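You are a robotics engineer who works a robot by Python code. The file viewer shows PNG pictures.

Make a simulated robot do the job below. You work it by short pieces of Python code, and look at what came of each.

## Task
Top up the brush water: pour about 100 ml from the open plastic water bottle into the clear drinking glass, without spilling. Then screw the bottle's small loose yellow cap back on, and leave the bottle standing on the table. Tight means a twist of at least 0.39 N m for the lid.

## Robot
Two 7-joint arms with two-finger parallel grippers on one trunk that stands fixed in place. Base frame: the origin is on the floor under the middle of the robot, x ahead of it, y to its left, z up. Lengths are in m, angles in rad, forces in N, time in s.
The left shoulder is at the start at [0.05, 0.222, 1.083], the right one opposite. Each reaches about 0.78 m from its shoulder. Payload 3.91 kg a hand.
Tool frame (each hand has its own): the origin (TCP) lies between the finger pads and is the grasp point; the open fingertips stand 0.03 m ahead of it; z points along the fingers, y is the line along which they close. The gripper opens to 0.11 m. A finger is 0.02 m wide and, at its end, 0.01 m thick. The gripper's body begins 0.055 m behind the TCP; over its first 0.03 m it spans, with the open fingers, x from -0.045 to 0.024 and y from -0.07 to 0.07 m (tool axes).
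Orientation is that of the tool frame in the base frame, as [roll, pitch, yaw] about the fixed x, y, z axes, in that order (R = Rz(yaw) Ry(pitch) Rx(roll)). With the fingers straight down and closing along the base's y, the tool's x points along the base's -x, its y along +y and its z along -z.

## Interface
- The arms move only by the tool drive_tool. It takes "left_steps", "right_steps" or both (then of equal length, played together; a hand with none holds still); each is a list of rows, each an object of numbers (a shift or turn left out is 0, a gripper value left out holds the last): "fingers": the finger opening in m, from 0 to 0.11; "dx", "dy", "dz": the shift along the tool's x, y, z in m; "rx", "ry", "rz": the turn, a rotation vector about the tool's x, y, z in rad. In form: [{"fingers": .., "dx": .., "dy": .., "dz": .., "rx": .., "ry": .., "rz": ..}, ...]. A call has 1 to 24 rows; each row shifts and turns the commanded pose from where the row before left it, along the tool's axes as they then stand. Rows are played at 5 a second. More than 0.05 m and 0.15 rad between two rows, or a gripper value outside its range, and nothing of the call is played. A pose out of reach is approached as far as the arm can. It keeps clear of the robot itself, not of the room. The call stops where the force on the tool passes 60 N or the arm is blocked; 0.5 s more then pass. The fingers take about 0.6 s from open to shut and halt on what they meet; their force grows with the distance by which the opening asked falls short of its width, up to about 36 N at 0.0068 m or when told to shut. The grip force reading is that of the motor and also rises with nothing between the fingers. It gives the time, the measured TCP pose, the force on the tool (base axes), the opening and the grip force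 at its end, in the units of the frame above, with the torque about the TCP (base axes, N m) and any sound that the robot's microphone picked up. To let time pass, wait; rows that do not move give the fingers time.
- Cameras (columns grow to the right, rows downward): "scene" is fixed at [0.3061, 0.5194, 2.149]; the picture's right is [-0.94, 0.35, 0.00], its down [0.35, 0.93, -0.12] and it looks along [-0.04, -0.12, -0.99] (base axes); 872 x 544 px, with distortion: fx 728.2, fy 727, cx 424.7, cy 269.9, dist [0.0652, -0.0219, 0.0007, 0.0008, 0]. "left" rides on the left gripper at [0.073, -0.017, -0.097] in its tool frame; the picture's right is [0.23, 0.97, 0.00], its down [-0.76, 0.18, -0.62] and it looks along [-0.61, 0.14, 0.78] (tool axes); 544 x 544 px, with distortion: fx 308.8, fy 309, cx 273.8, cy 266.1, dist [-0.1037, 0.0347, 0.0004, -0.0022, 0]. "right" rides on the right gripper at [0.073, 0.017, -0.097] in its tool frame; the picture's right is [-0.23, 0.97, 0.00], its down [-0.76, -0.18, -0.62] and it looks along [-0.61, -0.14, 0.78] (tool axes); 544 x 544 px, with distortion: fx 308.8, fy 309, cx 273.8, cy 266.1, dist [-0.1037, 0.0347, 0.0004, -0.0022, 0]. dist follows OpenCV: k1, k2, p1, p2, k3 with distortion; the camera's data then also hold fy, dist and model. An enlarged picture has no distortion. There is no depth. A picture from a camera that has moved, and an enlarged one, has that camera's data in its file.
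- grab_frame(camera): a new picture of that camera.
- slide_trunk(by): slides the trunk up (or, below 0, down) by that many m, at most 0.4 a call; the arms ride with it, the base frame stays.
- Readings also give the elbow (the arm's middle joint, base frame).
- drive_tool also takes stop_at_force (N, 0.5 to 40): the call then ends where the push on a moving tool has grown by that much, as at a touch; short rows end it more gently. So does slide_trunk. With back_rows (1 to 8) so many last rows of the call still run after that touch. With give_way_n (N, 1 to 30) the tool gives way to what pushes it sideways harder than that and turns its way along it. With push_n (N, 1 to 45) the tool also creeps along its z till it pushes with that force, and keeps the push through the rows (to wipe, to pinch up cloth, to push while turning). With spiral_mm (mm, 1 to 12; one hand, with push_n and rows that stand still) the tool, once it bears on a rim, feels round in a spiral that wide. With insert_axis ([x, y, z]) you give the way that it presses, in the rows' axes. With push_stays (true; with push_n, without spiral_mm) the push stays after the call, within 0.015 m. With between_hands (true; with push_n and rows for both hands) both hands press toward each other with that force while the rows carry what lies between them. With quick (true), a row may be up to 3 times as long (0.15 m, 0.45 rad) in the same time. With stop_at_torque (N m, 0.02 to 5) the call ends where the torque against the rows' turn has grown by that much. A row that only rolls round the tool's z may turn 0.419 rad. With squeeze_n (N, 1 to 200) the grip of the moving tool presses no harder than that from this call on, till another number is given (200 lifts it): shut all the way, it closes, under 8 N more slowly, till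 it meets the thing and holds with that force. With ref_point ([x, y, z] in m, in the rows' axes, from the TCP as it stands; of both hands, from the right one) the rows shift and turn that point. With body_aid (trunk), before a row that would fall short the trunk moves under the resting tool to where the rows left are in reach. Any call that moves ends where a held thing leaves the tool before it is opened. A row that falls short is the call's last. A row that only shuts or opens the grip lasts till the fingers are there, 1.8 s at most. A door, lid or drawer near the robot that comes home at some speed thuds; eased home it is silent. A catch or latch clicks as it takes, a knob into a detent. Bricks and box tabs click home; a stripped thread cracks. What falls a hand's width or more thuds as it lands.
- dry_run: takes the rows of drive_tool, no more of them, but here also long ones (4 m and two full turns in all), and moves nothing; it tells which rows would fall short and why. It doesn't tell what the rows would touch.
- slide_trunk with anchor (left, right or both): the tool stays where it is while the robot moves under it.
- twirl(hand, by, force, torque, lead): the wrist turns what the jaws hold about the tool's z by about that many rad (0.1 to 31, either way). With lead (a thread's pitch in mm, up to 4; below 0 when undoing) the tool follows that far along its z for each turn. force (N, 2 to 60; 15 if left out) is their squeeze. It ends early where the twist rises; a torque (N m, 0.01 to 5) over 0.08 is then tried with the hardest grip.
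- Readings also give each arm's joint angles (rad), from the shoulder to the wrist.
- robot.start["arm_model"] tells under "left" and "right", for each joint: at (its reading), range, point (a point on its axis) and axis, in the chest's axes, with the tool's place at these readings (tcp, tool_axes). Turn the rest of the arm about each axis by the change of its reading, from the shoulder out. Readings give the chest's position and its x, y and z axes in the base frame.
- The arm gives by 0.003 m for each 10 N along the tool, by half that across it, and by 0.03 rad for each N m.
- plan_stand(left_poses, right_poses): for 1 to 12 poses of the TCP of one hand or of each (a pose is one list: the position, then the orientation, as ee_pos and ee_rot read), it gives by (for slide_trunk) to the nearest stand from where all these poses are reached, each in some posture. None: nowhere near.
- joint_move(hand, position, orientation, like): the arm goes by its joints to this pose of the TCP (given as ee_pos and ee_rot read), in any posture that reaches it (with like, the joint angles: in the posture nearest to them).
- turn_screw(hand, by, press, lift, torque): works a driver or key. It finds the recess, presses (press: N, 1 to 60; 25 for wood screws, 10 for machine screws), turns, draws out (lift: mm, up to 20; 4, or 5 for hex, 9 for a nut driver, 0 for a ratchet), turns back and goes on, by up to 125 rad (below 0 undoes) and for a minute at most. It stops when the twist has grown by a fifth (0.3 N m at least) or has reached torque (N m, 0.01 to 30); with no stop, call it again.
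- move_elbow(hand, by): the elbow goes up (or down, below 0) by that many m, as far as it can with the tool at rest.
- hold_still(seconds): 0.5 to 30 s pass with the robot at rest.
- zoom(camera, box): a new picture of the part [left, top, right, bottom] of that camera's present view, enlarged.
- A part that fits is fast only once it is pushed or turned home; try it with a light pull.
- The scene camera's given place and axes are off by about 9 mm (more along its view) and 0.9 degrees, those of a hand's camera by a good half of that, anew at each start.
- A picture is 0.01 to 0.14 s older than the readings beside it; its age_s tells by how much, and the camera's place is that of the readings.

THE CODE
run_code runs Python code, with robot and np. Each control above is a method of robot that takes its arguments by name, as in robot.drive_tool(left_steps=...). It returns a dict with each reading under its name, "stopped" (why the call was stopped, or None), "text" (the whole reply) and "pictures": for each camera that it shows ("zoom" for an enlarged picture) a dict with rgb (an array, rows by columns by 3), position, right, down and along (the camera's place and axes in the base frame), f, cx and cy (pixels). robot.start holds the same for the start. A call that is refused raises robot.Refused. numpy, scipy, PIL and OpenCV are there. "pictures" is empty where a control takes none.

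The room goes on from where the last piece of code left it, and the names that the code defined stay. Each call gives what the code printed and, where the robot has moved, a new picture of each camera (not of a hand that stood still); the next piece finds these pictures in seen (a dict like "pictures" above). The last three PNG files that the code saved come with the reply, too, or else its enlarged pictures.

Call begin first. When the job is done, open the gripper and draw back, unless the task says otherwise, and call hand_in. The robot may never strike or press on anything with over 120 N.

Request:
begin()

```text
The code runs in /workdir/runs/start0.
t: 0.0
left_ee_pos: [0.2337, 0.3288, 1.188]
left_ee_rot: [-3.14, 0.0, -3.139]
left_wrist_force: [-0.7, 0.5, 0.0]
left_wrist_torque: [-0.01, -0.02, 0.02]
left_grip_width: 0.11
left_grip_force: 0.2
left_joint angles: [0.37, 2.231, 0.342, 1.943, 2.487, -1.918, 0.536]
left_elbow: [-0.0008, 0.453, 1.267]
right_ee_pos: [0.2758, 0.0369, 1.2139]
right_ee_rot: [3.141, -0.001, -3.14]
right_wrist_force: [0.1, -0.8, 0.3]
right_wrist_torque: [-0.01, -0.01, -0.01]
right_grip_width: 0.1098
right_grip_force: 0.0
right_joint angles: [2.22, 0.054, -1.171, 1.422, -0.922, 2.011, -1.487]
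right_elbow: [0.2846, -0.2188, 1.268]
trunk travel left (down, up): [-0.325, 0.157]
chest position: [-0.0, 0.0003, 1.0818]
chest axes: [[1.0, 0.0004, 0.0], [-0.0004, 1.0, 0.0], [0.0, 0.0, 1.0]]
at 0 s; pictures: scene, right, left
```

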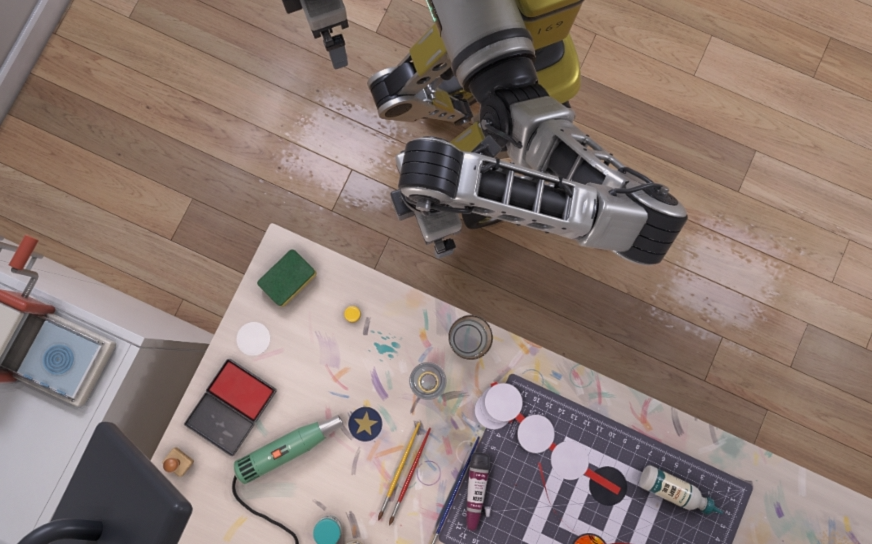

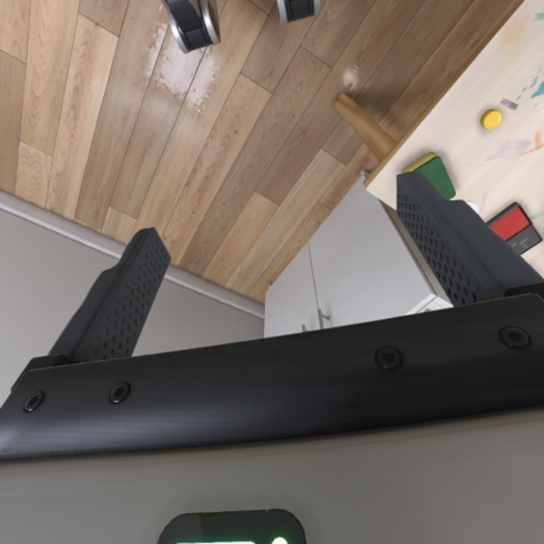

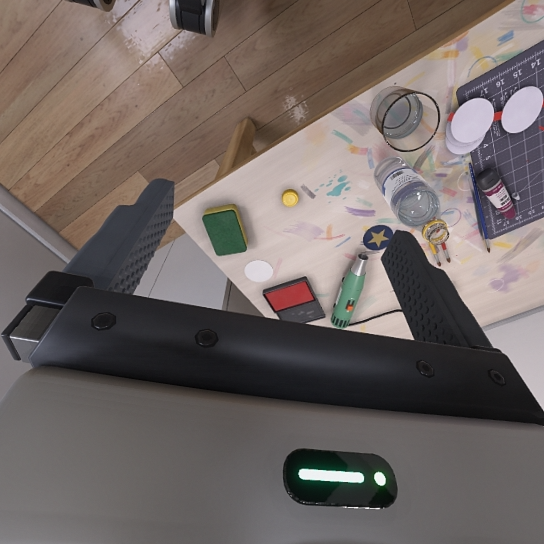

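```python
import json
s=robot.start
print(s.keys())
for k,v in s.items():
    if k not in('pictures','text'): print(k, v)
for k,p in s['pictures'].items():
    print(k,{a:(b if a!='rgb' else b.shape) for a,b in p.items()})
z=robot.zoom(camera='scene',box=[320,280,520,420])
z2=robot.zoom(camera='left',box=[340,70,480,270])
z3=robot.zoom(camera='left',box=[250,160,330,240])
print({a:(b if a!='rgb' else b.shape) for a,b in z['pictures']['zoom'].items()})
```

```text
dict_keys(['stopped', 'text', 't', 'left_ee_pos', 'left_ee_rot', 'left_wrist_force', 'left_wrist_torque', 'left_grip_width', 'left_grip_force', 'left_joint angles', 'left_elbow', 'right_ee_pos', 'right_ee_rot', 'right_wrist_force', 'right_wrist_torque', 'right_grip_width', 'right_grip_force', 'right_joint angles', 'right_elbow', 'trunk travel left (down, up)', 'chest position', 'chest axes', 'pictures', 'arm_model'])
stopped None
t 0.0
left_ee_pos [0.2337, 0.3288, 1.188]
left_ee_rot [-3.14, 0.0, -3.139]
left_wrist_force [-0.7, 0.5, 0.0]
left_wrist_torque [-0.01, -0.02, 0.02]
left_grip_width 0.11
left_grip_force 0.2
left_joint angles [0.37, 2.231, 0.342, 1.943, 2.487, -1.918, 0.536]
left_elbow [-0.0008, 0.453, 1.267]
right_ee_pos [0.2758, 0.0369, 1.2139]
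right_ee_rot [3.141, -0.001, -3.14]
right_wrist_force [0.1, -0.8, 0.3]
right_wrist_torque [-0.01, -0.01, -0.01]
right_grip_width 0.1098
right_grip_force 0.0
right_joint angles [2.22, 0.054, -1.171, 1.422, -0.922, 2.011, -1.487]
right_elbow [0.2846, -0.2188, 1.268]
trunk travel left (down, up) [-0.325, 0.157]
chest position [-0.0, 0.0003, 1.0818]
chest axes [[1.0, 0.0004, 0.0], [-0.0004, 1.0, 0.0], [0.0, 0.0, 1.0]]
arm_model {'left': {'at': [0.37018, 2.23018, 0.34278, 1.94255, 2.48675, -1.91812, 0.53564], 'range': [[-1.15192, 2.96706], [-0.40143, 2.56563], [-2.56563, 2.56563], [0.03491, 2.51327], [-2.86234, 2.86234], [-2.00713, 2.00713], [-3.00197, 3.00197]], 'point': [[0.05, 0.1578, 0.0], [0.05, 0.2222, 0.0], [0.0302, 0.2928, 0.051], [-0.0003, 0.4533, 0.1817], [0.0758, 0.4224, 0.2281], [0.2342, 0.3286, 0.2948], [0.2343, 0.3286, 0.2398]], 'axis': [[0.0, -1.0, 0.0], [0.9323, 0.0, 0.3618], [0.2216, -0.7904, -0.5711], [0.5826, 0.577, -0.5724], [-0.809, 0.4789, -0.3408], [-0.5093, -0.8606, -0.0003], [-0.0006, 0.0, 1.0]], 'slides': [False, False, False, False, False, False, False], 'tcp': [0.2343, 0.3286, 0.1048], 'tool_axes': [[-1.0, -0.0012, -0.0006], [-0.0012, 1.0, 0.0], [0.0006, 0.0, -1.0]]}, 'right': {'at': [2.22006, 0.05341, -1.17094, 1.42244, -0.92171, 2.00992, -1.4865], 'range': [[-1.15192, 2.96706], [-0.40143, 2.56563], [-2.56563, 2.56563], [0.03491, 2.51327], [-2.86234, 2.86234], [-2.00713, 2.00713], [-3.00197, 3.00197]], 'point': [[0.05, -0.1578, 0.0], [0.05, -0.2222, 0.0], [0.121, -0.227, 0.0539], [0.2828, -0.2197, 0.1865], [0.292, -0.1404, 0.2366], [0.277, 0.0362, 0.3199], [0.277, 0.0362, 0.2649]], 'axis': [[0.0, -1.0, 0.0], [0.6047, 0.0, -0.7965], [0.7953, -0.0534, 0.6038], [-0.5735, -0.3888, 0.7211], [-0.0766, 0.9018, 0.4253], [-0.9964, -0.0847, 0.0002], [-0.0002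, 0.0001, -1.0]], 'slides': [False, False, False, False, False, False, False], 'tcp': [0.277, 0.0362, 0.1299], 'tool_axes': [[-1.0, -0.0005, 0.0002], [-0.0005, 1.0, 0.0001], [-0.0002, 0.0001, -1.0]]}}
scene {'position': array([0.3061, 0.5194, 2.149 ]), 'right': array([-0.9365,  0.3506,  0.    ]), 'down': array([ 0.3479,  0.9294, -0.1234]), 'along': array([-0.0433, -0.1156, -0.9924]), 'f': 728.2, 'cx': 424.7, 'cy': 269.9, 'fy': 727.0, 'dist': array([ 0.0652, -0.0219,  0.0007,  0.0008,  0.    ]), 'model': 'radial', 'age_s': 0.09, 'rgb': (544, 872, 3)}
right {'position': array([0.2039, 0.0531, 1.3107]), 'right': array([0.2241, 0.9746, 0.0012]), 'down': array([ 0.7624, -0.1761,  0.6226]), 'along': array([ 0.6071, -0.1386, -0.7825]), 'f': 308.8, 'cx': 273.8, 'cy': 266.1, 'fy': 309.0, 'dist': array([-0.1037,  0.0347,  0.0004, -0.0022,  0.    ]), 'model': 'radial', 'age_s': 0.041, 'rgb': (544, 544, 3)}
left {'position': array([0.1618, 0.311 , 1.2844]), 'right': array([-0.2291,  0.9734,  0.0012]), 'down': array([0.7597, 0.178 , 0.6254]), 'along': array([ 0.6086,  0.1442, -0.7803]), 'f': 308.8, 'cx': 273.8, 'cy': 266.1, 'fy': 309.0, 'dist': array([-0.1037,  0.0347,  0.0004, -0.0022,  0.    ]), 'model': 'radial', 'age_s': 0.049, 'rgb': (544, 544, 3)}
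{'position': array([0.3061, 0.5194, 2.149 ]), 'right': array([-0.9365,  0.3506,  0.    ]), 'down': array([ 0.3479,  0.9294, -0.1234]), 'along': array([-0.0433, -0.1156, -0.9924]), 'f': 2839.5, 'cx': 454.3, 'cy': -39.6, 'age_s': 0.09, 'rgb': (545, 872, 3)}
at 0 s; pictures: 002_zoom.png, 003_zoom.png, 004_zoom.png
```

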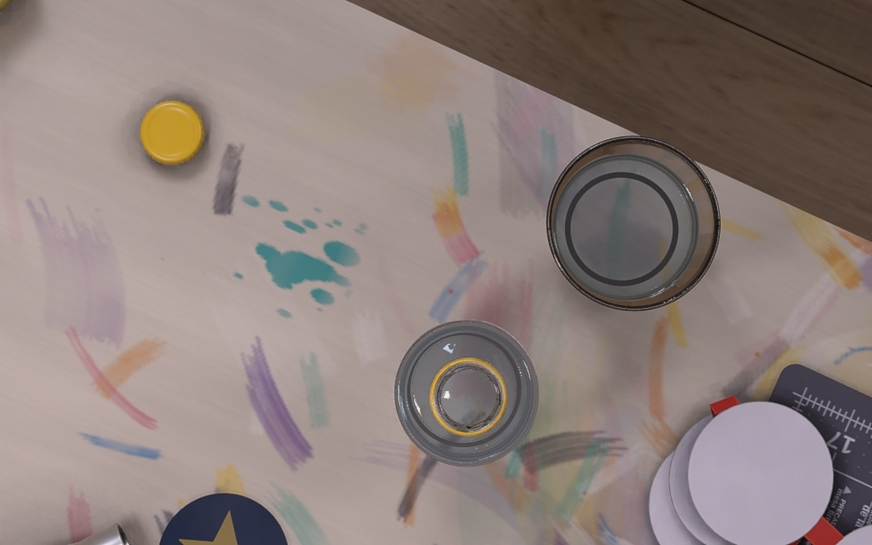

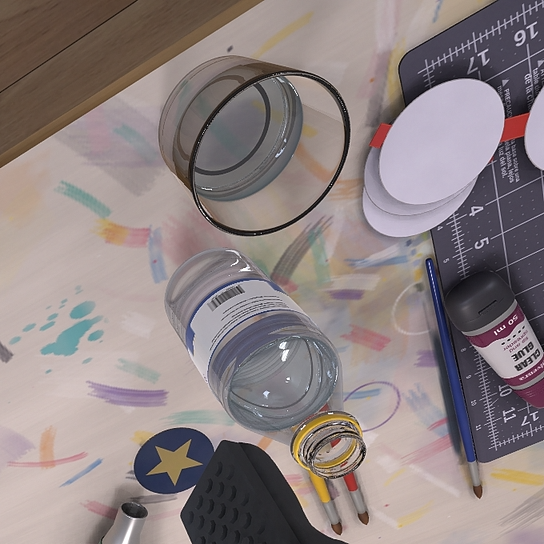

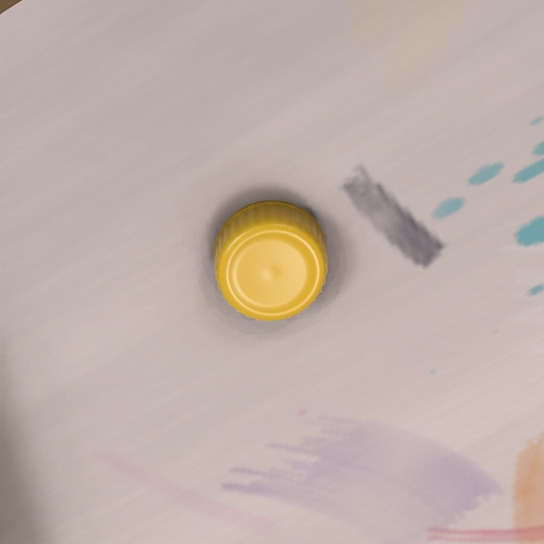

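```python
import cv2
from scipy.spatial.transform import Rotation as Rot
from PIL import Image, ImageDraw
def ray(p,u,v):
    if 'dist' in p and p.get('dist') is not None:
        K=np.array([[p['f'],0,p['cx']],[0,p.get('fy',p['f']),p['cy']],[0,0,1]])
        x,y=cv2.undistortPointsIter(np.array([[[u,v]]],float),K,np.array(p['dist'],float),None,None,(3,100,1e-9))[0,0]
    else:
        x=(u-p['cx'])/p['f'];y=(v-p['cy'])/p['f']
    d=x*np.array(p['right'])+y*np.array(p['down'])+np.array(p['along'])
    return np.array(p['position'],float),d/np.linalg.norm(d)
def proj(p,X):
    X=np.atleast_2d(X)-np.array(p['position'])
    c=np.stack([X@np.array(p['right']),X@np.array(p['down']),X@np.array(p['along'])],1)
    K=np.array([[p['f'],0,p['cx']],[0,p.get('fy',p['f']),p['cy']],[0,0,1]])
    d=np.array(p['dist'],float) if p.get('dist') is not None else np.zeros(5)
    return cv2.projectPoints(c,np.zeros(3),np.zeros(3),K,d)[0][:,0]
def tri(rs):
    A=np.zeros((3,3));b=np.zeros(3)
    for o,d in rs:
        M=np.eye(3)-np.outer(d,d);A+=M;b+=M@o
    X=np.linalg.solve(A,b)
    return X,[round(float(np.linalg.norm(np.cross(X-o,d))),4) for o,d in rs]
def onz(p,u,v,z):
    o,d=ray(p,u,v);return o+d*(z-o[2])/d[2]
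np.set_printoptions(precision=4,suppress=True)
P=s['pictures'];Z=z['pictures']['zoom'];Z2=z2['pictures']['zoom'];Z3=z3['pictures']['zoom']
print('cap',tri([ray(Z,172,132),ray(Z3,271,273),ray(P['right'],492,120)]))
print('cap',tri([ray(Z,172,132),ray(Z3,271,273)]),tri([ray(P['right'],492,120),ray(Z3,271,273)]))
print('corner',tri([ray(P['scene'],272,224),ray(P['left'],174,212),ray(P['right'],365,186)]))
print('star',tri([ray(P['scene'],365,423),ray(P['left'],378,237)]))
print('glass rim',tri([ray(Z,633,223),ray(Z2,270,154)]))
print('bottle mouth',tri([ray(Z,470,398),ray(Z2,334,452)]))
print('paint',tri([ray(Z,341,253),ray(Z2,86,308)]))
```

```text
cap (array([0.4008, 0.3937, 0.7729]), [0.0049, 0.0055, 0.0051])
cap (array([0.4006, 0.394 , 0.7835]), [0.004, 0.004]) (array([0.4032, 0.3994, 0.7633]), [0.0042, 0.0042])
corner (array([0.4925, 0.1755, 0.7423]), [0.0094, 0.0109, 0.004])
star (array([0.4467, 0.5913, 0.7681]), [0.0046, 0.0046])
glass rim (array([0.2147, 0.5102, 0.8608]), [0.0016, 0.0016])
bottle mouth (array([0.3114, 0.5542, 0.9722]), [0.0008, 0.0008])
paint (array([0.3435, 0.4762, 0.7745]), [0.0046, 0.0046])
at 0 s; pictures: none, as the robot has not moved
```

```python
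from scipy.optimize import least_squares
AM=s['arm_model']
last={'r':s}
def fk(hand,q,chest=None):
    m=AM[hand]
    R=np.eye(3);t=np.zeros(3);pts=[]
    for i in range(7):
        a=np.array(m['axis'][i]);a=a/np.linalg.norm(a);p=np.array(m['point'][i])
        pts.append(R@p+t)
        Ri=Rot.from_rotvec(a*(q[i]-m['at'][i])).as_matrix()
        t=R@(p-Ri@p)+t;R=R@Ri
    c=np.array(last['r']['chest position'] if chest is None else chest)
    T=np.array(m['tool_axes']).T
    return R@np.array(m['tcp'])+t+c, R@T, np.array(pts)+c
def pose(hand,r=None):
    r=r or last['r']
    return np.array(r[hand+'_ee_pos']),Rot.from_euler('xyz',r[hand+'_ee_rot']).as_matrix()
def eul(R): return [float(x) for x in Rot.from_matrix(R).as_euler('xyz')]
for h in('left','right'):
    print(fk(h,s[h+'_joint angles'])[:2],pose(h))
for i in range(3):
    r=robot.hold_still(seconds=5)
    print(r['text'] if i==0 else (r['left_wrist_force'],r['left_wrist_torque'],r['right_wrist_force']))
last['r']=r
```

```text
(array([0.2342, 0.3289, 1.1864]), array([[-1.    , -0.002 , -0.0005],
       [-0.002 ,  1.    ,  0.0006],
       [ 0.0005,  0.0006, -1.    ]])) (array([0.2337, 0.3288, 1.188 ]), array([[-1.    , -0.0026,  0.    ],
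       [-0.0026,  1.    , -0.0016],
       [ 0.    , -0.0016, -1.    ]]))
(array([0.2773, 0.0362, 1.2118]), array([[-1.    , -0.0001, -0.0001],
       [-0.0001,  1.    , -0.0004],
       [ 0.0001, -0.0004, -1.    ]])) (array([0.2758, 0.0369, 1.2139]), array([[-1.    , -0.0016, -0.001 ],
       [-0.0016,  1.    ,  0.0006],
       [ 0.001 ,  0.0006, -1.    ]]))
t: 5.0
left_ee_pos: [0.2338, 0.3288, 1.188]
left_ee_rot: [-3.14, 0.0, -3.139]
left_wrist_force: [-0.1, 0.1, -0.9]
left_mean force: [0.09, 0.04, -0.06]
left_wrist_torque: [-0.05, 0.0, -0.02]
left_grip_width: 0.11
left_grip_force: 0.0
left_joint angles: [0.37, 2.231, 0.342, 1.943, 2.487, -1.918, 0.536]
left_elbow: [0.0006, 0.4522, 1.2642]
right_ee_pos: [0.2758, 0.0367, 1.2139]
right_ee_rot: [3.141, -0.001, -3.141]
right_wrist_force: [0.2, 0.1, 0.4]
right_mean force: [0.09, 0.02, -0.07]
right_wrist_torque: [-0.04, 0.0, 0.04]
right_grip_width: 0.1098
right_grip_force: 0.0
right_joint angles: [2.22, 0.054, -1.171, 1.422, -0.922, 2.011, -1.487]
right_elbow: [0.2846, -0.2188, 1.268]
trunk travel left (down, up): [-0.325, 0.157]
chest position: [-0.0, 0.0003, 1.0818]
chest axes: [[1.0, 0.0, 0.0], [0.0, 1.0, 0.0], [0.0, 0.0, 1.0]]
([-0.5, 0.7, 0.4], [0.0, 0.01, 0.03], [0.8, 0.2, 0.9])
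([0.3, 0.3, -0.2], [0.0, 0.0, 0.01], [0.1, 0.8, 0.3])
at 15 s; pictures: scene
```

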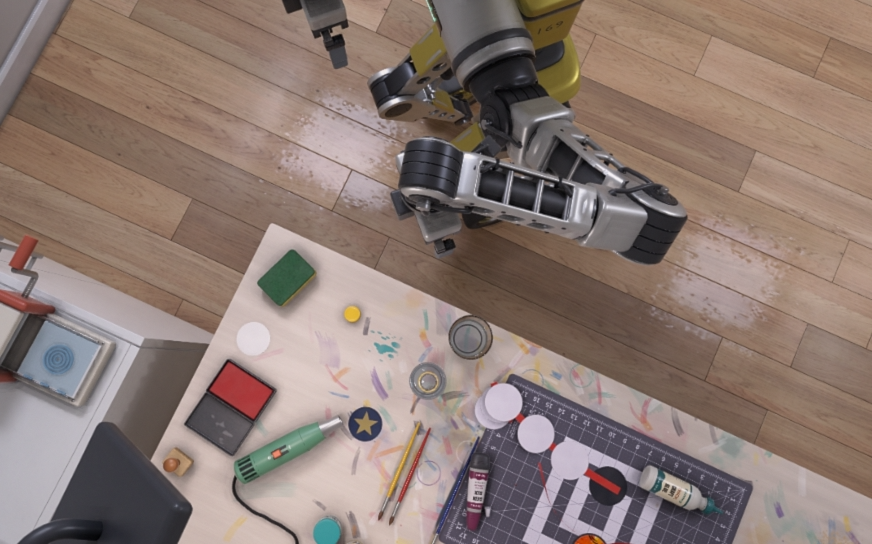

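```python
for i in range(4):
    r=robot.hold_still(seconds=15)
    print(r['left_mean force'],r['right_mean force'])
last['r']=r
def toolR(az,pitch,roll=0):
    # fingers toward azimuth az, pitched down by pitch; tool x up at roll 0; roll about tool z (degrees)
    a,p=np.radians([az,pitch])
    zt=np.array([np.cos(a)*np.cos(p),np.sin(a)*np.cos(p),-np.sin(p)])
    xt=np.array([np.cos(a)*np.sin(p),np.sin(a)*np.sin(p),np.cos(p)])
    yt=np.cross(zt,xt)
    return np.stack([xt,yt,zt],1)@Rot.from_rotvec([0,0,np.radians(roll)]).as_matrix()
rng=np.random.default_rng(0)
def ik(hand,p,R,q0,chest=None,w=0.002):
    lo,hi=np.array(AM[hand]['range']).T
    q0=np.clip(q0,lo+1e-3,hi-1e-3)
    def f(q):
        pp,RR,_=fk(hand,q,chest)
        return np.r_[pp-p,0.3*Rot.from_matrix(RR@R.T).as_rotvec(),w*(q-q0)]
    o=least_squares(f,q0,bounds=(lo,hi),max_nfev=60)
    return o.x,np.linalg.norm(o.fun[:6])
def iks(hand,p,R,n=20,chest=None):
    lo,hi=np.array(AM[hand]['range']).T
    out=[]
    for i in range(n):
        q,e=ik(hand,np.array(p),R,rng.uniform(lo,hi),chest)
        if e<1e-3:
            out.append((float(np.min(np.minimum(q-lo,hi-q))),q,fk(hand,q,chest)[2][3]))
    out.sort(key=lambda x:-x[0]);return out
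for az,pt in[(60,0),(90,0),(60,25),(90,25),(115,0),(115,25),(30,25)]:
    o=iks('left',[0.311,0.554,0.87],toolR(az,pt),12)
    print(az,pt)
    for m,q,e in o[:3]:print('  ',round(m,2),q.round(2),e.round(2))
```

```text
[0.01, 0.01, -0.04] [-0.02, -0.03, -0.02]
[-0.05, -0.02, 0.03] [0.06, 0.01, 0.04]
[0.01, -0.02, 0.02] [0.07, -0.03, 0.03]
[-0.02, -0.03, 0.02] [-0.01, -0.06, 0.0]
60 0
   0.34 [-0.22 -0.06  0.7   2.14 -0.75 -0.52 -2.35] [-0.    0.22  0.79]
   0.25 [ 0.62  1.6  -1.52  2.14 -0.41 -1.75 -0.81] [0.06 0.52 1.07]
   0.25 [ 0.41  1.6  -1.32  2.14 -0.41 -1.76 -0.81] [0.06 0.52 1.07]
90 0
   0.46 [-0.03  0.06  0.45  1.94  1.8   1.18  1.17] [0.06 0.25 0.78]
   0.14 [ 0.2  -0.26  0.76  1.94  1.57  0.78  1.12] [0.12 0.16 0.8 ]
   0.04 [-0.16  0.94 -0.18  1.94 -0.68 -1.97 -1.5 ] [0.04 0.46 0.9 ]
60 25
   0.25 [-0.51  2.21 -0.55  2.27  0.19 -1.28 -0.36] [0.15 0.47 1.22]
   0.07 [ 0.51 -0.34  1.21  2.27 -0.18 -1.01  2.66] [0.2  0.14 0.83]
   0.01 [ 0.74 -0.39  1.41  2.27 -0.13 -0.97  2.38] [0.24 0.13 0.87]
90 25
   0.19 [ 1.84 -0.22  2.35  2.07 -2.05  0.36 -2.68] [0.34 0.17 1.15]
   0.13 [ 1.73  1.5  -2.22  2.07 -2.69  1.88  2.26] [0.09 0.52 1.08]
   0.11 [ 1.23  1.51 -1.7   2.07  0.42 -1.9  -0.92] [0.08 0.52 1.07]
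115 0
   0.32 [ 0.35 -0.08  0.64  1.62  1.36  1.35  1.28] [0.17 0.21 0.81]
   0.26 [ 0.4  -0.14  0.72  1.62  1.28  1.27  1.3 ] [0.18 0.19 0.81]
   0.19 [ 1.6  -0.17  2.38  1.62  2.3  -0.94 -0.48] [0.35 0.19 1.08]
115 25
   0.22 [-0.93  2.32  0.06  1.78 -1.8   1.57  2.76] [0.23 0.44 1.19]
   0.22 [ 1.81 -0.18  2.31  1.78  2.63 -0.53 -0.88] [0.34 0.18 1.14]
   0.18 [-0.97  2.15  0.24  1.78  1.2  -1.74 -0.44] [0.2  0.47 1.16]
30 25
   0.31 [ 1.65  2.18 -2.13  2.21 -0.1  -0.58 -1.56] [-0.11  0.48  1.06]
   0.31 [ 0.34  2.05 -1.33  2.21 -0.57 -0.83 -0.56] [0.01 0.5  1.2 ]
   0.31 [ 0.37  2.05 -1.35  2.21 -0.57 -0.82 -0.58] [0.01 0.5  1.19]
at 75 s; pictures: scene
```

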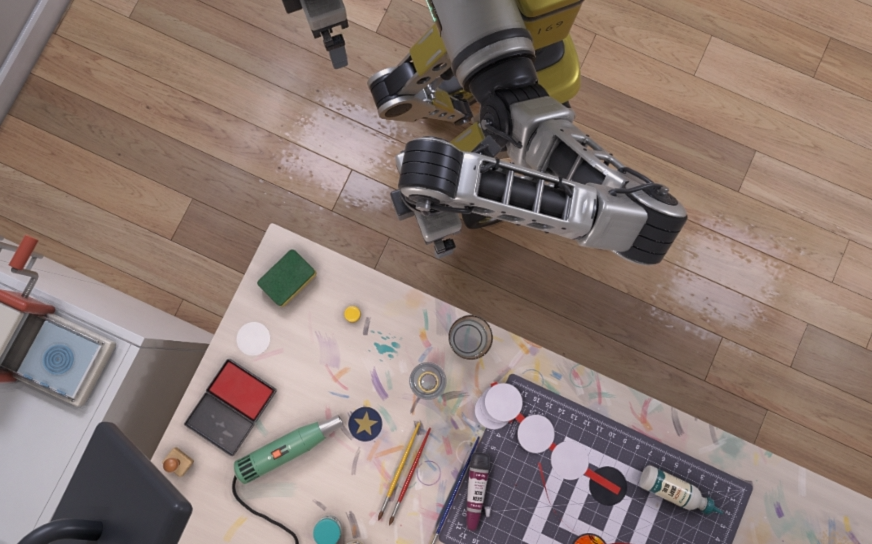

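```python
views=[]
def rows_to(p0,R0,p1,R1,step=0.025,ang=0.1,n=None,fingers=None):
    rv=Rot.from_matrix(R0.T@R1).as_rotvec()
    n=n or max(1,int(np.ceil(max(np.linalg.norm(p1-p0)/step,np.linalg.norm(rv)/ang))))
    return rows_path(p0,R0,[(p0+(p1-p0)*(i+1)/n,R0@Rot.from_rotvec(rv*(i+1)/n).as_matrix()) for i in range(n)],fingers)
def rows_path(p,R,poses,fingers=None):
    out=[]
    for p1,R1 in poses:
        d=R.T@(p1-p);w=Rot.from_matrix(R.T@R1).as_rotvec()
        row=dict(dx=float(d[0]),dy=float(d[1]),dz=float(d[2]),rx=float(w[0]),ry=float(w[1]),rz=float(w[2]))
        if fingers is not None: row['fingers']=fingers
        out.append(row);p,R=p1,R1
    return out
def upd(r):
    d=dict(last['r']);d.update({k:v for k,v in r.items()});last['r']=d;return r
def show(hand,r=None):
    r=r or last['r']
    print(hand,'t',r['t'],'pos',r[hand+'_ee_pos'],'rot',r[hand+'_ee_rot'],'F',r[hand+'_wrist_force'],'T',r[hand+'_wrist_torque'],'w',r[hand+'_grip_width'],r[hand+'_grip_force'],'\n   q',r[hand+'_joint angles'],'elb',r[hand+'_elbow'],'stopped',r['stopped'])
def drive(hand,rows,**kw):
    for i in range(0,len(rows),24):
        r=upd(robot.drive_tool(**{hand+'_steps':rows[i:i+24]},**kw))
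        if r['stopped']: print('STOPPED',r['stopped']);break
    return r
def goto(hand,p1,R1=None,step=0.025,ang=0.1,fingers=None,quiet=False,**kw):
    p0,R0=pose(hand);R1=R0 if R1 is None else R1
    r=drive(hand,rows_to(p0,R0,np.array(p1,float),R1,step,ang,fingers=fingers),**kw)
    if not quiet: show(hand)
    return r
def dry(hand,p1,R1=None,step=0.045,ang=0.14):
    p0,R0=pose(hand);R1=R0 if R1 is None else R1
    rows=rows_to(p0,R0,np.array(p1,float),R1,step,ang)
    if len(rows)>24: rows=rows_to(p0,R0,np.array(p1,float),R1,n=24)
    print(robot.dry_run(**{hand+'_steps':rows})['text'])
def snap(cam,name=None):
    p=robot.grab_frame(camera=cam)['pictures'][cam];p=dict(p)
    if cam!='scene': p['tp'],p['tR']=pose(cam)
    p['cam']=cam;views.append(p)
    if name: Image.fromarray(p['rgb']).save(name)
    return p
def zoom(cam,box,name=None):
    p=dict(robot.zoom(camera=cam,box=[int(b) for b in box])['pictures']['zoom'])
    if cam!='scene': p['tp'],p['tR']=pose(cam)
    p['cam']=cam
    if name: Image.fromarray(p['rgb']).save(name)
    return p
snap('left');snap('right');snap('scene')
R1=toolR(45,90)
print(R1)
dry('left',[0.25,0.40,1.15],R1)
```

```text
[[ 0.7071  0.7071  0.    ]
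 [ 0.7071 -0.7071  0.    ]
 [ 0.      0.     -1.    ]]
every row is in reach
at 75 s; pictures: scene
```

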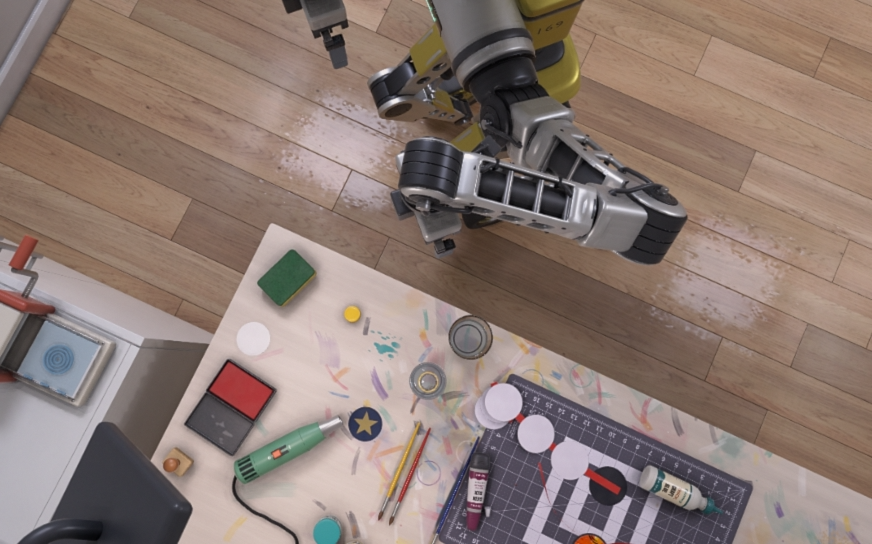

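```python
goto('left',[0.22,0.40,1.10],toolR(225,90));snap('left','v1.png')
goto('left',[0.36,0.36,1.08],toolR(265,90));snap('left','v2.png')
goto('left',[0.20,0.47,1.10],toolR(170,90));snap('left','v3.png')
```

```text
left t 77.1 pos [0.2217, 0.399, 1.1] rot [-3.139, -0.001, -2.357] F [0.1, 0.3, 0.2] T [0.03, 0.01, 0.01] w 0.11 0.0 
   q [0.721, 2.248, -0.286, 2.115, 2.286, -1.728, 1.044] elb [-0.0578, 0.4583, 1.2305] stopped None
left t 78.9 pos [0.3594, 0.361, 1.0783] rot [3.139, 0.003, -1.657] F [0.3, -0.2, -0.9] T [0.03, 0.01, -0.01] w 0.11 0.1 
   q [-0.072, 2.304, 0.202, 1.836, 2.302, -1.477, 1.817] elb [0.0838, 0.4411, 1.2816] stopped None
left t 82.6 pos [0.1971, 0.4707, 1.1005] rot [-3.14, 0.001, 2.967] F [0.3, 0.1, -0.2] T [-0.02, 0.03, 0.03] w 0.11 0.0 
   q [0.904, 2.244, -0.522, 1.976, 2.152, -1.824, -0.152] elb [-0.0797, 0.4627, 1.2075] stopped None
at 83 s; pictures: scene, left, v1.png, v2.png, v3.png
```

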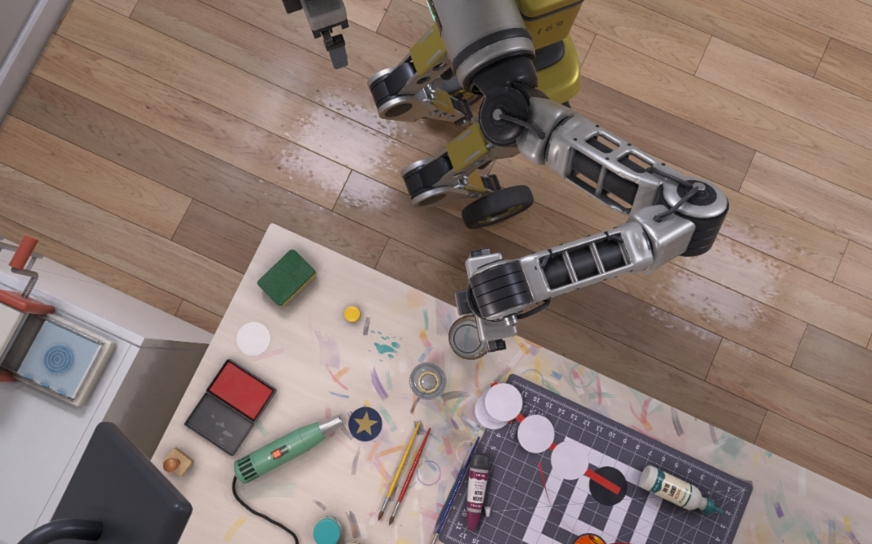

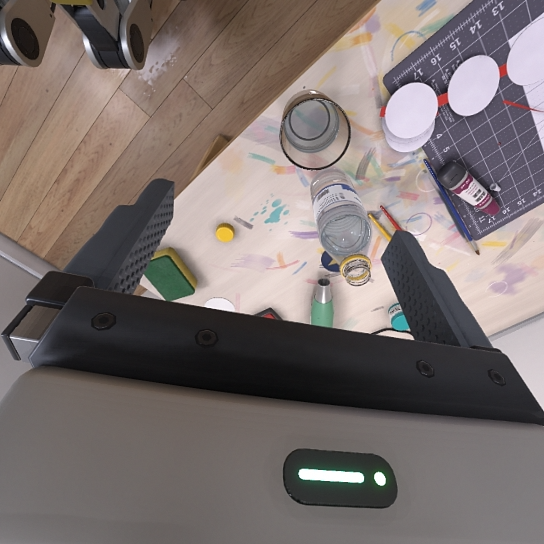

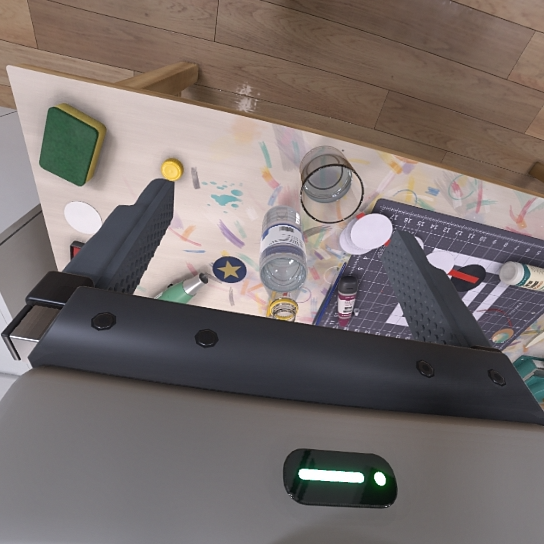

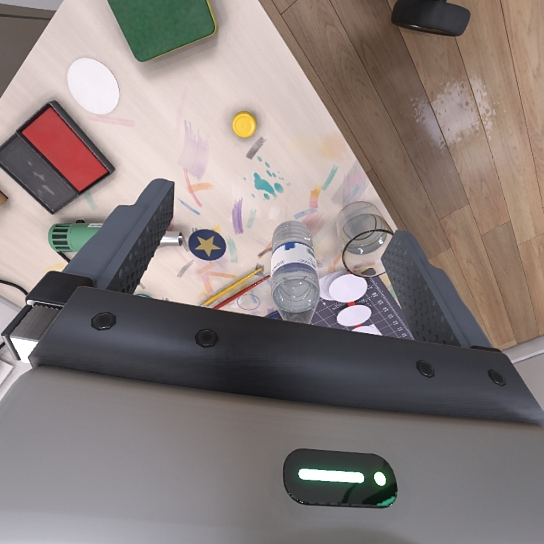

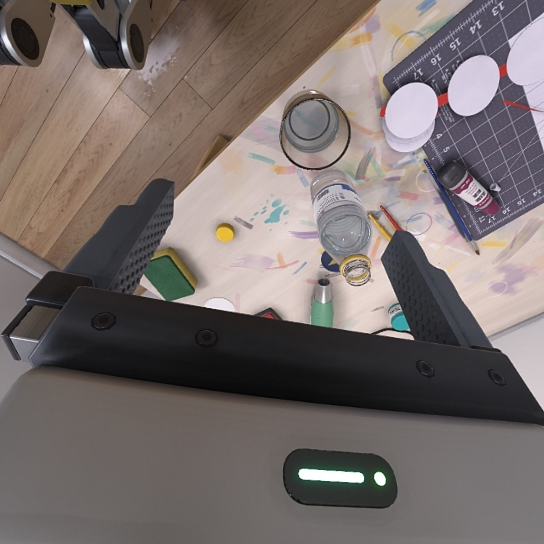

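```python
def still(t=0.5): return upd(robot.hold_still(seconds=t))
views=views[:3]
still();snap('left')
seq=[([0.28,0.42,1.10],toolR(200,90)),([0.36,0.36,1.06],toolR(260,90)),([0.40,0.36,0.95],toolR(250,90)),([0.38,0.36,0.92],toolR(200,90)),([0.38,0.34,0.95],toolR(215,110)),([0.42,0.38,0.98],toolR(290,100))]
for i,(p,R) in enumerate(seq):
    goto('left',p,R);still();snap('left')
W=np.vstack([np.hstack([v['rgb'][:330] for v in views[4:7]]),np.hstack([v['rgb'][:330] for v in views[7:10]])])
Image.fromarray(W).save('m.png')
```

```text
left t 84.8 pos [0.2828, 0.4204, 1.1011] rot [3.141, 0.0, -2.792] F [-0.2, -0.2, -0.8] T [0.0, 0.0, 0.01] w 0.11 0.0 
   q [0.389, 2.253, -0.15, 1.918, 2.265, -1.625, 0.525] elb [-0.0018, 0.4564, 1.264] stopped None
left t 87.9 pos [0.3584, 0.358, 1.0597] rot [3.14, 0.006, -1.74] F [0.3, 0.2, -0.3] T [-0.01, -0.02, -0.03] w 0.11 0.0 
   q [-0.072, 2.313, 0.155, 1.885, 2.292, -1.403, 1.738] elb [0.0835, 0.4412, 1.2823] stopped None
left t 89.8 pos [0.4004, 0.3613, 0.951] rot [3.138, -0.003, -1.915] F [-0.1, 0.6, 1.1] T [-0.01, -0.03, 0.01] w 0.11 0.1 
   q [-0.429, 2.271, 0.208, 1.859, 2.14, -1.14, 1.614] elb [0.1502, 0.4484, 1.2528] stopped None
left t 92.4 pos [0.3791, 0.36, 0.9195] rot [-3.137, 0.005, -2.797] F [0.5, -0.2, 0.6] T [0.01, 0.0, -0.02] w 0.11 0.1 
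   q [-0.454, 2.108, 0.251, 1.967, 1.943, -1.161, 0.853] elb [0.1371, 0.4756, 1.2163] stopped None
left t 94.4 pos [0.3811, 0.3406, 0.9482] rot [3.141, 0.354, -2.529] F [-0.4, -0.5, -0.3] T [0.03, 0.02, -0.01] w 0.11 0.1 
   q [-0.271, 2.239, 0.162, 2.238, 1.616, -1.014, 1.518] elb [0.1186, 0.4539, 1.2576] stopped None
left t 98.0 pos [0.4224, 0.3789, 0.9814] rot [3.132, 0.178, -1.226] F [-0.1, 0.6, -0.2] T [-0.03, 0.03, 0.0] w 0.11 0.1 
   q [-0.522, 2.347, 0.333, 1.716, 2.084, -1.337, 2.316] elb [0.1734, 0.4328, 1.2561] stopped None
at 98 s; pictures: scene, left, m.png
```

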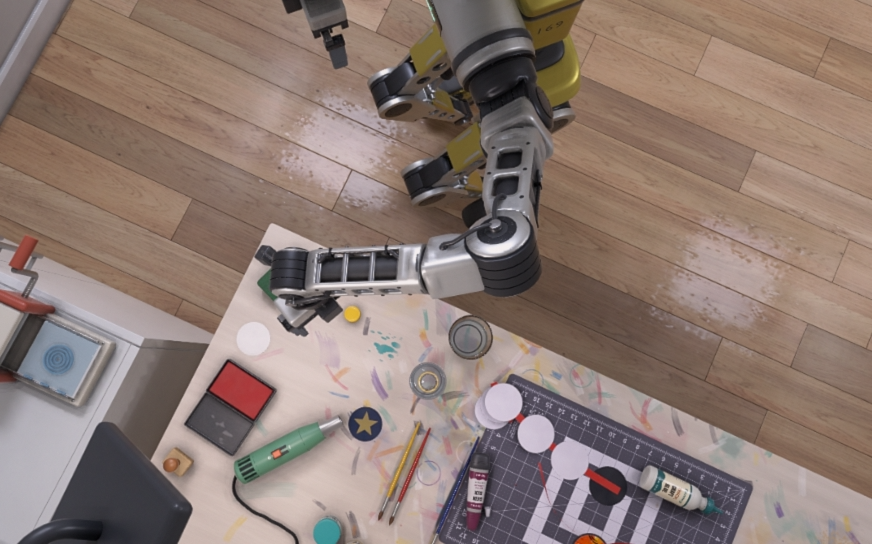

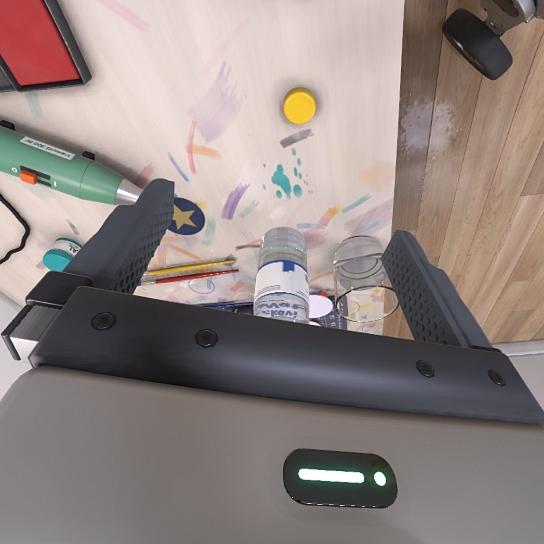

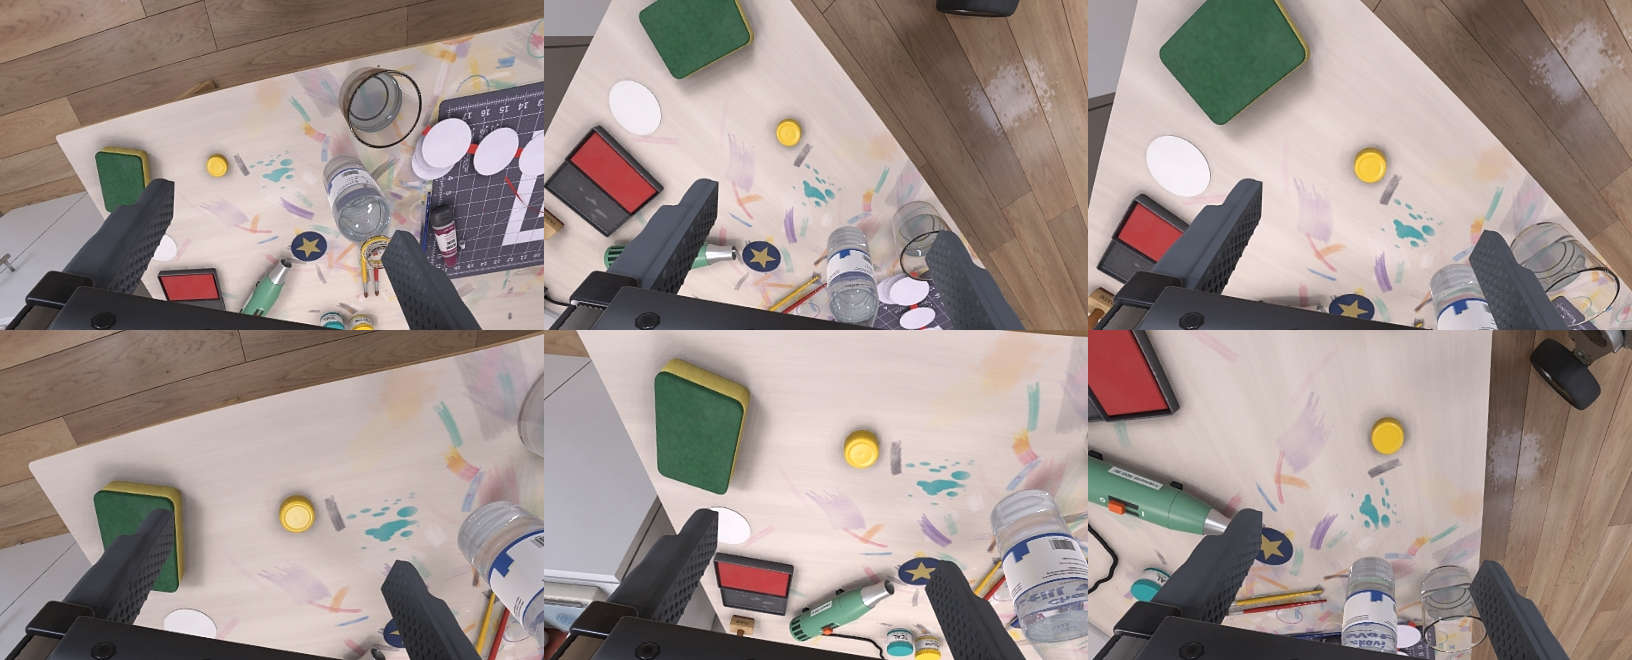

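```python
CAL={'left':np.zeros(6),'right':np.zeros(6),'scene':np.zeros(6)}
def cor(p,c=None):
    c=CAL[p['cam']] if c is None else c
    M=np.stack([p['right'],p['down'],p['along']],1)
    U,_,Vt=np.linalg.svd(M);M=U@Vt
    q=dict(p);q['position']=np.array(p['position'])+M@c[:3]
    M2=M@Rot.from_rotvec(c[3:]).as_matrix()
    q['right'],q['down'],q['along']=M2.T
    return q
X0,X1,Y0,Y1,RES=0.10,0.65,0.20,0.75,0.001
gx,gy=np.meshgrid(np.arange(X0,X1,RES),np.arange(Y0,Y1,RES))
def fastproj(p,X):
    X=X-np.array(p['position'])
    zc=X@np.array(p['along']);x=X@np.array(p['right'])/zc;y=X@np.array(p['down'])/zc
    if p.get('dist') is not None:
        k1,k2,p1,p2,k3=p['dist'];r2=x*x+y*y;f=1+k1*r2+k2*r2*r2
        x,y=x*f+2*p1*x*y+p2*(r2+2*x*x),y*f+p1*(r2+2*y*y)+2*p2*x*y
    return np.stack([p['f']*x+p['cx'],p.get('fy',p['f'])*y+p['cy']],-1)
def hmask(cam):
    m=np.zeros((544,544),np.uint8)
    pts=np.array([[0,0],[543,0],[543,340],[490,335],[450,265],[415,222],[385,222],[375,260],[405,330],[140,288],[182,215],[182,172],[150,172],[105,205],[55,265],[0,280]])
    if cam=='right': pts=np.array([[0,0],[543,0],[543,275],[470,198],[420,165],[390,168],[390,215],[445,300],[140,348],[178,258],[158,220],[130,222],[45,345],[0,360]])
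    cv2.fillPoly(m,[pts],255);return m
def ortho(p,zt):
    uv=fastproj(cor(p),np.stack([gx,gy,np.full_like(gx,zt)],-1)).astype(np.float32)
    im=cv2.remap(p['rgb'],uv[...,0],uv[...,1],cv2.INTER_CUBIC)
    m=hmask(p['cam']) if (p['cam']!='scene' and p.get('dist') is not None) else np.full(p['rgb'].shape[:2],255,np.uint8)
    return im,cv2.remap(m,uv[...,0],uv[...,1],cv2.INTER_NEAREST)>0
Z['cam']='scene';Z2['cam']='left';Z3['cam']='left'
ref,rm=ortho(Z,0.76)
o2,m2=ortho(views[6],0.76)
Image.fromarray(np.hstack([ref,o2,ortho(views[4],0.76)[0]])).save('m.png')
```

```text
at 98 s; pictures: m.png
```

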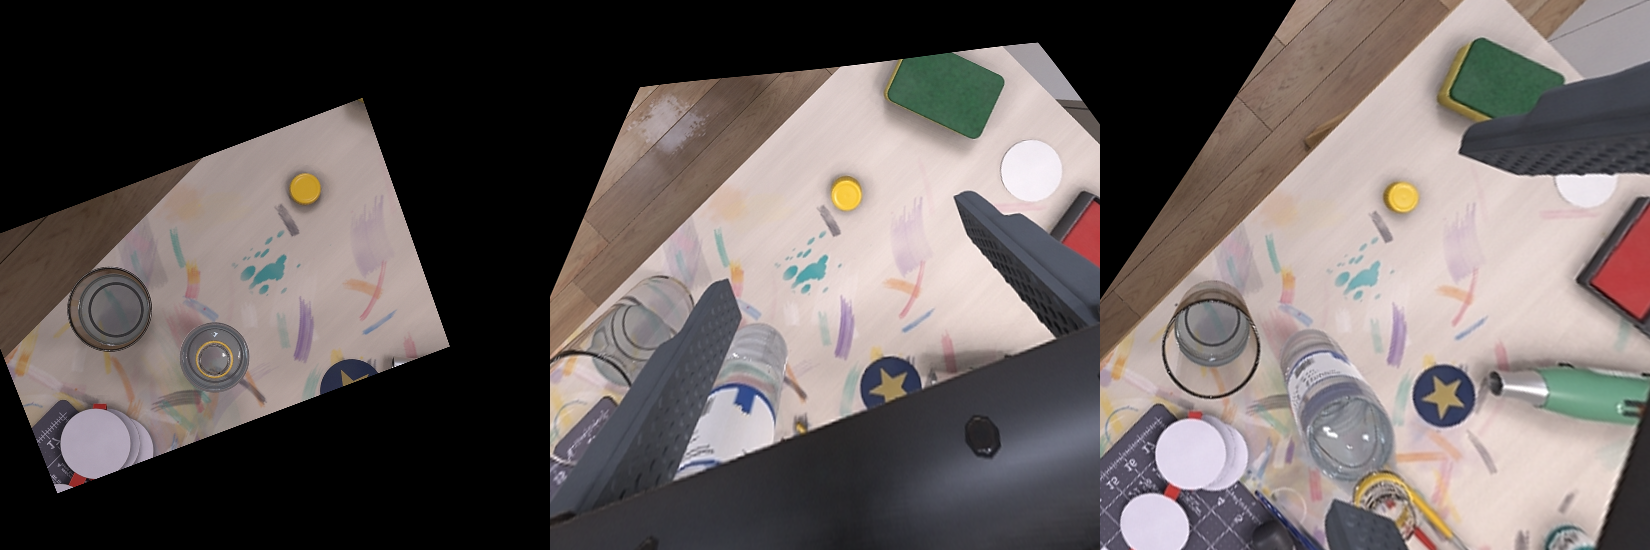

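```python
ZS=zoom('scene',[230,270,560,500])
feat=[(287,220),(272,270),(262,245),(246,268),(266,289),(178,247),(193,280),(203,308),(304,325),(368,285),(378,323),(368,235),(280,325),(250,395)]
# reference: scene zoom Z ortho
ref,rm=ortho(Z,0.76)
refS,_=ortho(ZS,0.76)
def prep(im):
    f=im.astype(np.float32);f=np.log(f+10);return f-cv2.GaussianBlur(f,(0,0),8)
TPL=[]
H=16
for (a,b) in feat: TPL.append((prep(ref)[b-H:b+H+1,a-H:a+H+1].copy(),onz(Z,*fastproj(Z,np.array([X0+a*RES,Y0+b*RES,0.76])),0.76)))
FP=np.array([t[1] for t in TPL]);ZT=0.76
def match(p,S=18,thr=0.7):
    im,m=ortho(p,ZT);f=prep(im);out=[]
    for k,(t,_) in enumerate(TPL):
        a=int(round((FP[k,0]-X0)/RES));b=int(round((FP[k,1]-Y0)/RES))
        w=f[b-H-S:b+H+S+1,a-H-S:a+H+S+1]
        c=cv2.matchTemplate(w,t,cv2.TM_CCOEFF_NORMED);_,mx,_,(i,j)=cv2.minMaxLoc(c)
        if mx<thr or i in(0,2*S) or j in(0,2*S):continue
        di=0.5*(c[j,i-1]-c[j,i+1])/(c[j,i-1]-2*mx+c[j,i+1]);dj=0.5*(c[j-1,i]-c[j+1,i])/(c[j-1,i]-2*mx+c[j+1,i])
        aa,bb=a-S+i,b-S+j
        if not m[bb-H:bb+H+1,aa-H:aa+H+1].all():continue
        X=np.array([X0+(aa+di)*RES,Y0+(bb+dj)*RES,ZT])
        out.append((k,fastproj(cor(p),X),mx))
    return out
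def bundle(vs,cams=('left',)):
    global FP,ZT
    obs=[(p,match(p)) for p in vs]
    print([len(o[1]) for o in obs])
    n=len(FP);nc=len(cams)
    def f(x):
        pts=np.c_[x[6*nc+1:].reshape(n,2),np.full(n,x[6*nc])];r=[]
        for p,ms in obs:
            if not ms: continue
            c=x[6*cams.index(p['cam']):][:6]
            pc=cor(p,c)
            r.append(((fastproj(pc,pts[[m[0] for m in ms]])-np.array([m[1] for m in ms]))*min(1,700/p['f'])).ravel())
        for i in range(nc): r.append(x[6*i:6*i+6]/np.array([.005]*3+[.009]*3)*0.5)
        r.append((pts[:,:2]-FP[:,:2]).ravel()*1)
        return np.concatenate(r)
    x0=np.r_[np.concatenate([CAL[c] for c in cams]),ZT,FP[:,:2].ravel()]
    o=least_squares(f,x0,loss='soft_l1',f_scale=0.7,x_scale=0.01)
    for i,c in enumerate(cams): CAL[c]=o.x[6*i:6*i+6].copy()
    ZT=o.x[6*nc];FP=np.c_[o.x[6*nc+1:].reshape(n,2),np.full(n,ZT)]
    sd=np.sqrt(np.diag(np.linalg.inv(o.jac.T@o.jac)))*0.5
    print('rms',np.sqrt(np.mean(o.fun**2)),'zt',ZT,{c:CAL[c] for c in cams},'sd',sd[:6*nc+3])
LV=[v for v in views if v['cam']=='left']
bundle(LV);bundle(LV)
bundle(LV+[Z],('left','scene'))
```

```text
[13, 11, 13, 13, 12, 9, 12, 13]
rms 0.38657119572030296 zt 0.7599289236116852 {'left': array([-0.0043,  0.0024, -0.007 ,  0.002 , -0.0056, -0.0126])} sd [0.0006 0.0007 0.0005 0.0011 0.0013 0.0016 0.0007 0.0003 0.0003]
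[13, 11, 13, 13, 12, 9, 12, 13]
rms 0.39868226647403715 zt 0.760261283981048 {'left': array([-0.0038,  0.0024, -0.0071,  0.002 , -0.0066, -0.0128])} sd [0.0006 0.0007 0.0005 0.0011 0.0013 0.0016 0.0007 0.0003 0.0003]
[13, 11, 13, 13, 12, 9, 12, 13, 14]
rms 0.36985511456124115 zt 0.7603618758102269 {'left': array([-0.0041,  0.0025, -0.0074,  0.0019, -0.0061, -0.0119]), 'scene': array([-0.    ,  0.    ,  0.002 ,  0.0013,  0.0003, -0.0086])} sd [0.0005 0.0007 0.0005 0.0011 0.0013 0.0016 0.0046 0.0046 0.004  0.0034
 0.0033 0.004  0.0007 0.0003 0.0003]
at 98 s; pictures: 047_zoom.png
```

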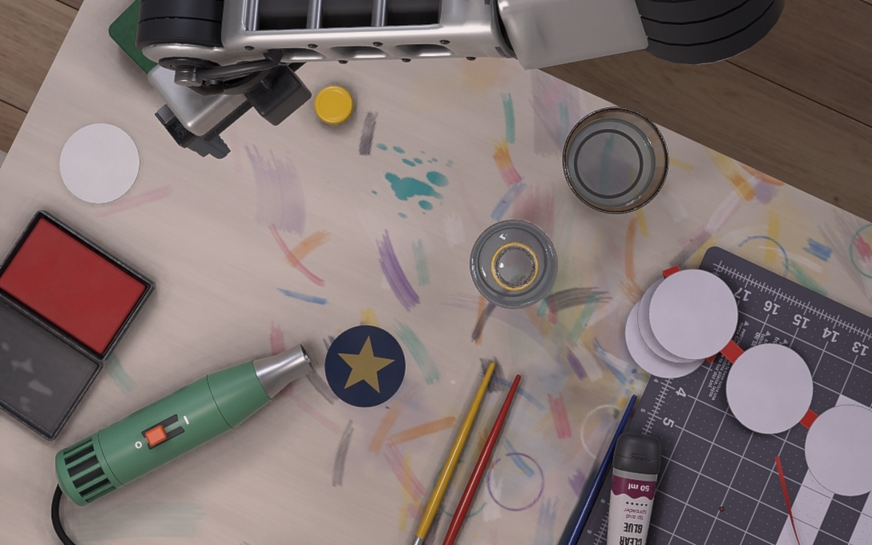

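```python
Zc,Z2c,Z3c=cor(Z),cor(Z2),cor(Z3)
print('cap',tri([ray(Zc,172,132),ray(Z3c,271,273)]))
print('glass rim',tri([ray(Zc,633,223),ray(Z2c,270,154)]))
print('bottle mouth',tri([ray(Zc,470,398),ray(Z2c,334,452)]))
print('edge',onz(Zc,349,0,.76),onz(Zc,872,241,.76),onz(cor(views[2]),272,224,.76))
def circ(c,r,n=72,R=np.eye(3)):
    t=np.linspace(0,2*np.pi,n+1);return np.array(c)+r*np.stack([np.cos(t),np.sin(t),0*t],1)@R.T
def overlay(p,curves,box=None,sc=1,col=(255,0,0)):
    im=Image.fromarray(p['rgb']);box=box or (0,0,)+im.size
    im=im.crop(box).resize((int((box[2]-box[0])*sc),int((box[3]-box[1])*sc)),Image.BICUBIC);d=ImageDraw.Draw(im)
    pc=cor(p)
    for c in curves:
        uv=(fastproj(pc,np.atleast_2d(c))+0.5-box[:2])*sc
        if len(uv)==1: u,v=uv[0];d.line([u-4,v,u+4,v],fill=col);d.line([u,v-4,u,v+4],fill=col)
        else:
            for u,v in uv: d.ellipse([u-.7,v-.7,u+.7,v+.7],fill=col)
    return im
def fitcirc(obs,x0):
    # obs: list of (picture, pts); horizontal circle x,y,z,r
    def f(x):
        r=[]
        for p,pts in obs:
            pc=cor(p)
            for u,v in pts:
                X=onz(pc,u,v,x[2]);r.append(np.hypot(*(X[:2]-x[:2]))-x[3])
        return np.array(r)*1000
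    o=least_squares(f,x0,x_scale=0.01);return o.x,np.sqrt(np.mean(o.fun**2))
G,e=fitcirc([(Z,[(547,223),(720,223),(633,136),(633,310)]),(Z2,[(190,185),(350,122),(287,72),(247,235)])],[.215,.51,.86,.039]);print(G,e)
zg=zoom('left',[240,200,420,330]);
overlay(zg,[circ(G[:3],G[3])]).save('a.png');overlay(Z2,[circ(G[:3],G[3])]).save('b.png')
```

```text
cap (array([0.4018, 0.3897, 0.7787]), [0.0003, 0.0003])
glass rim (array([0.2131, 0.5077, 0.8512]), [0.0004, 0.0004])
bottle mouth (array([0.3104, 0.5522, 0.9703]), [0.0009, 0.0009])
edge [0.2998 0.3567 0.76  ] [0.1007 0.5548 0.76  ] [0.4907 0.171  0.76  ]
[0.214  0.5073 0.8538 0.0393] 0.5699836119137868
at 98 s; pictures: a.png, b.png
```

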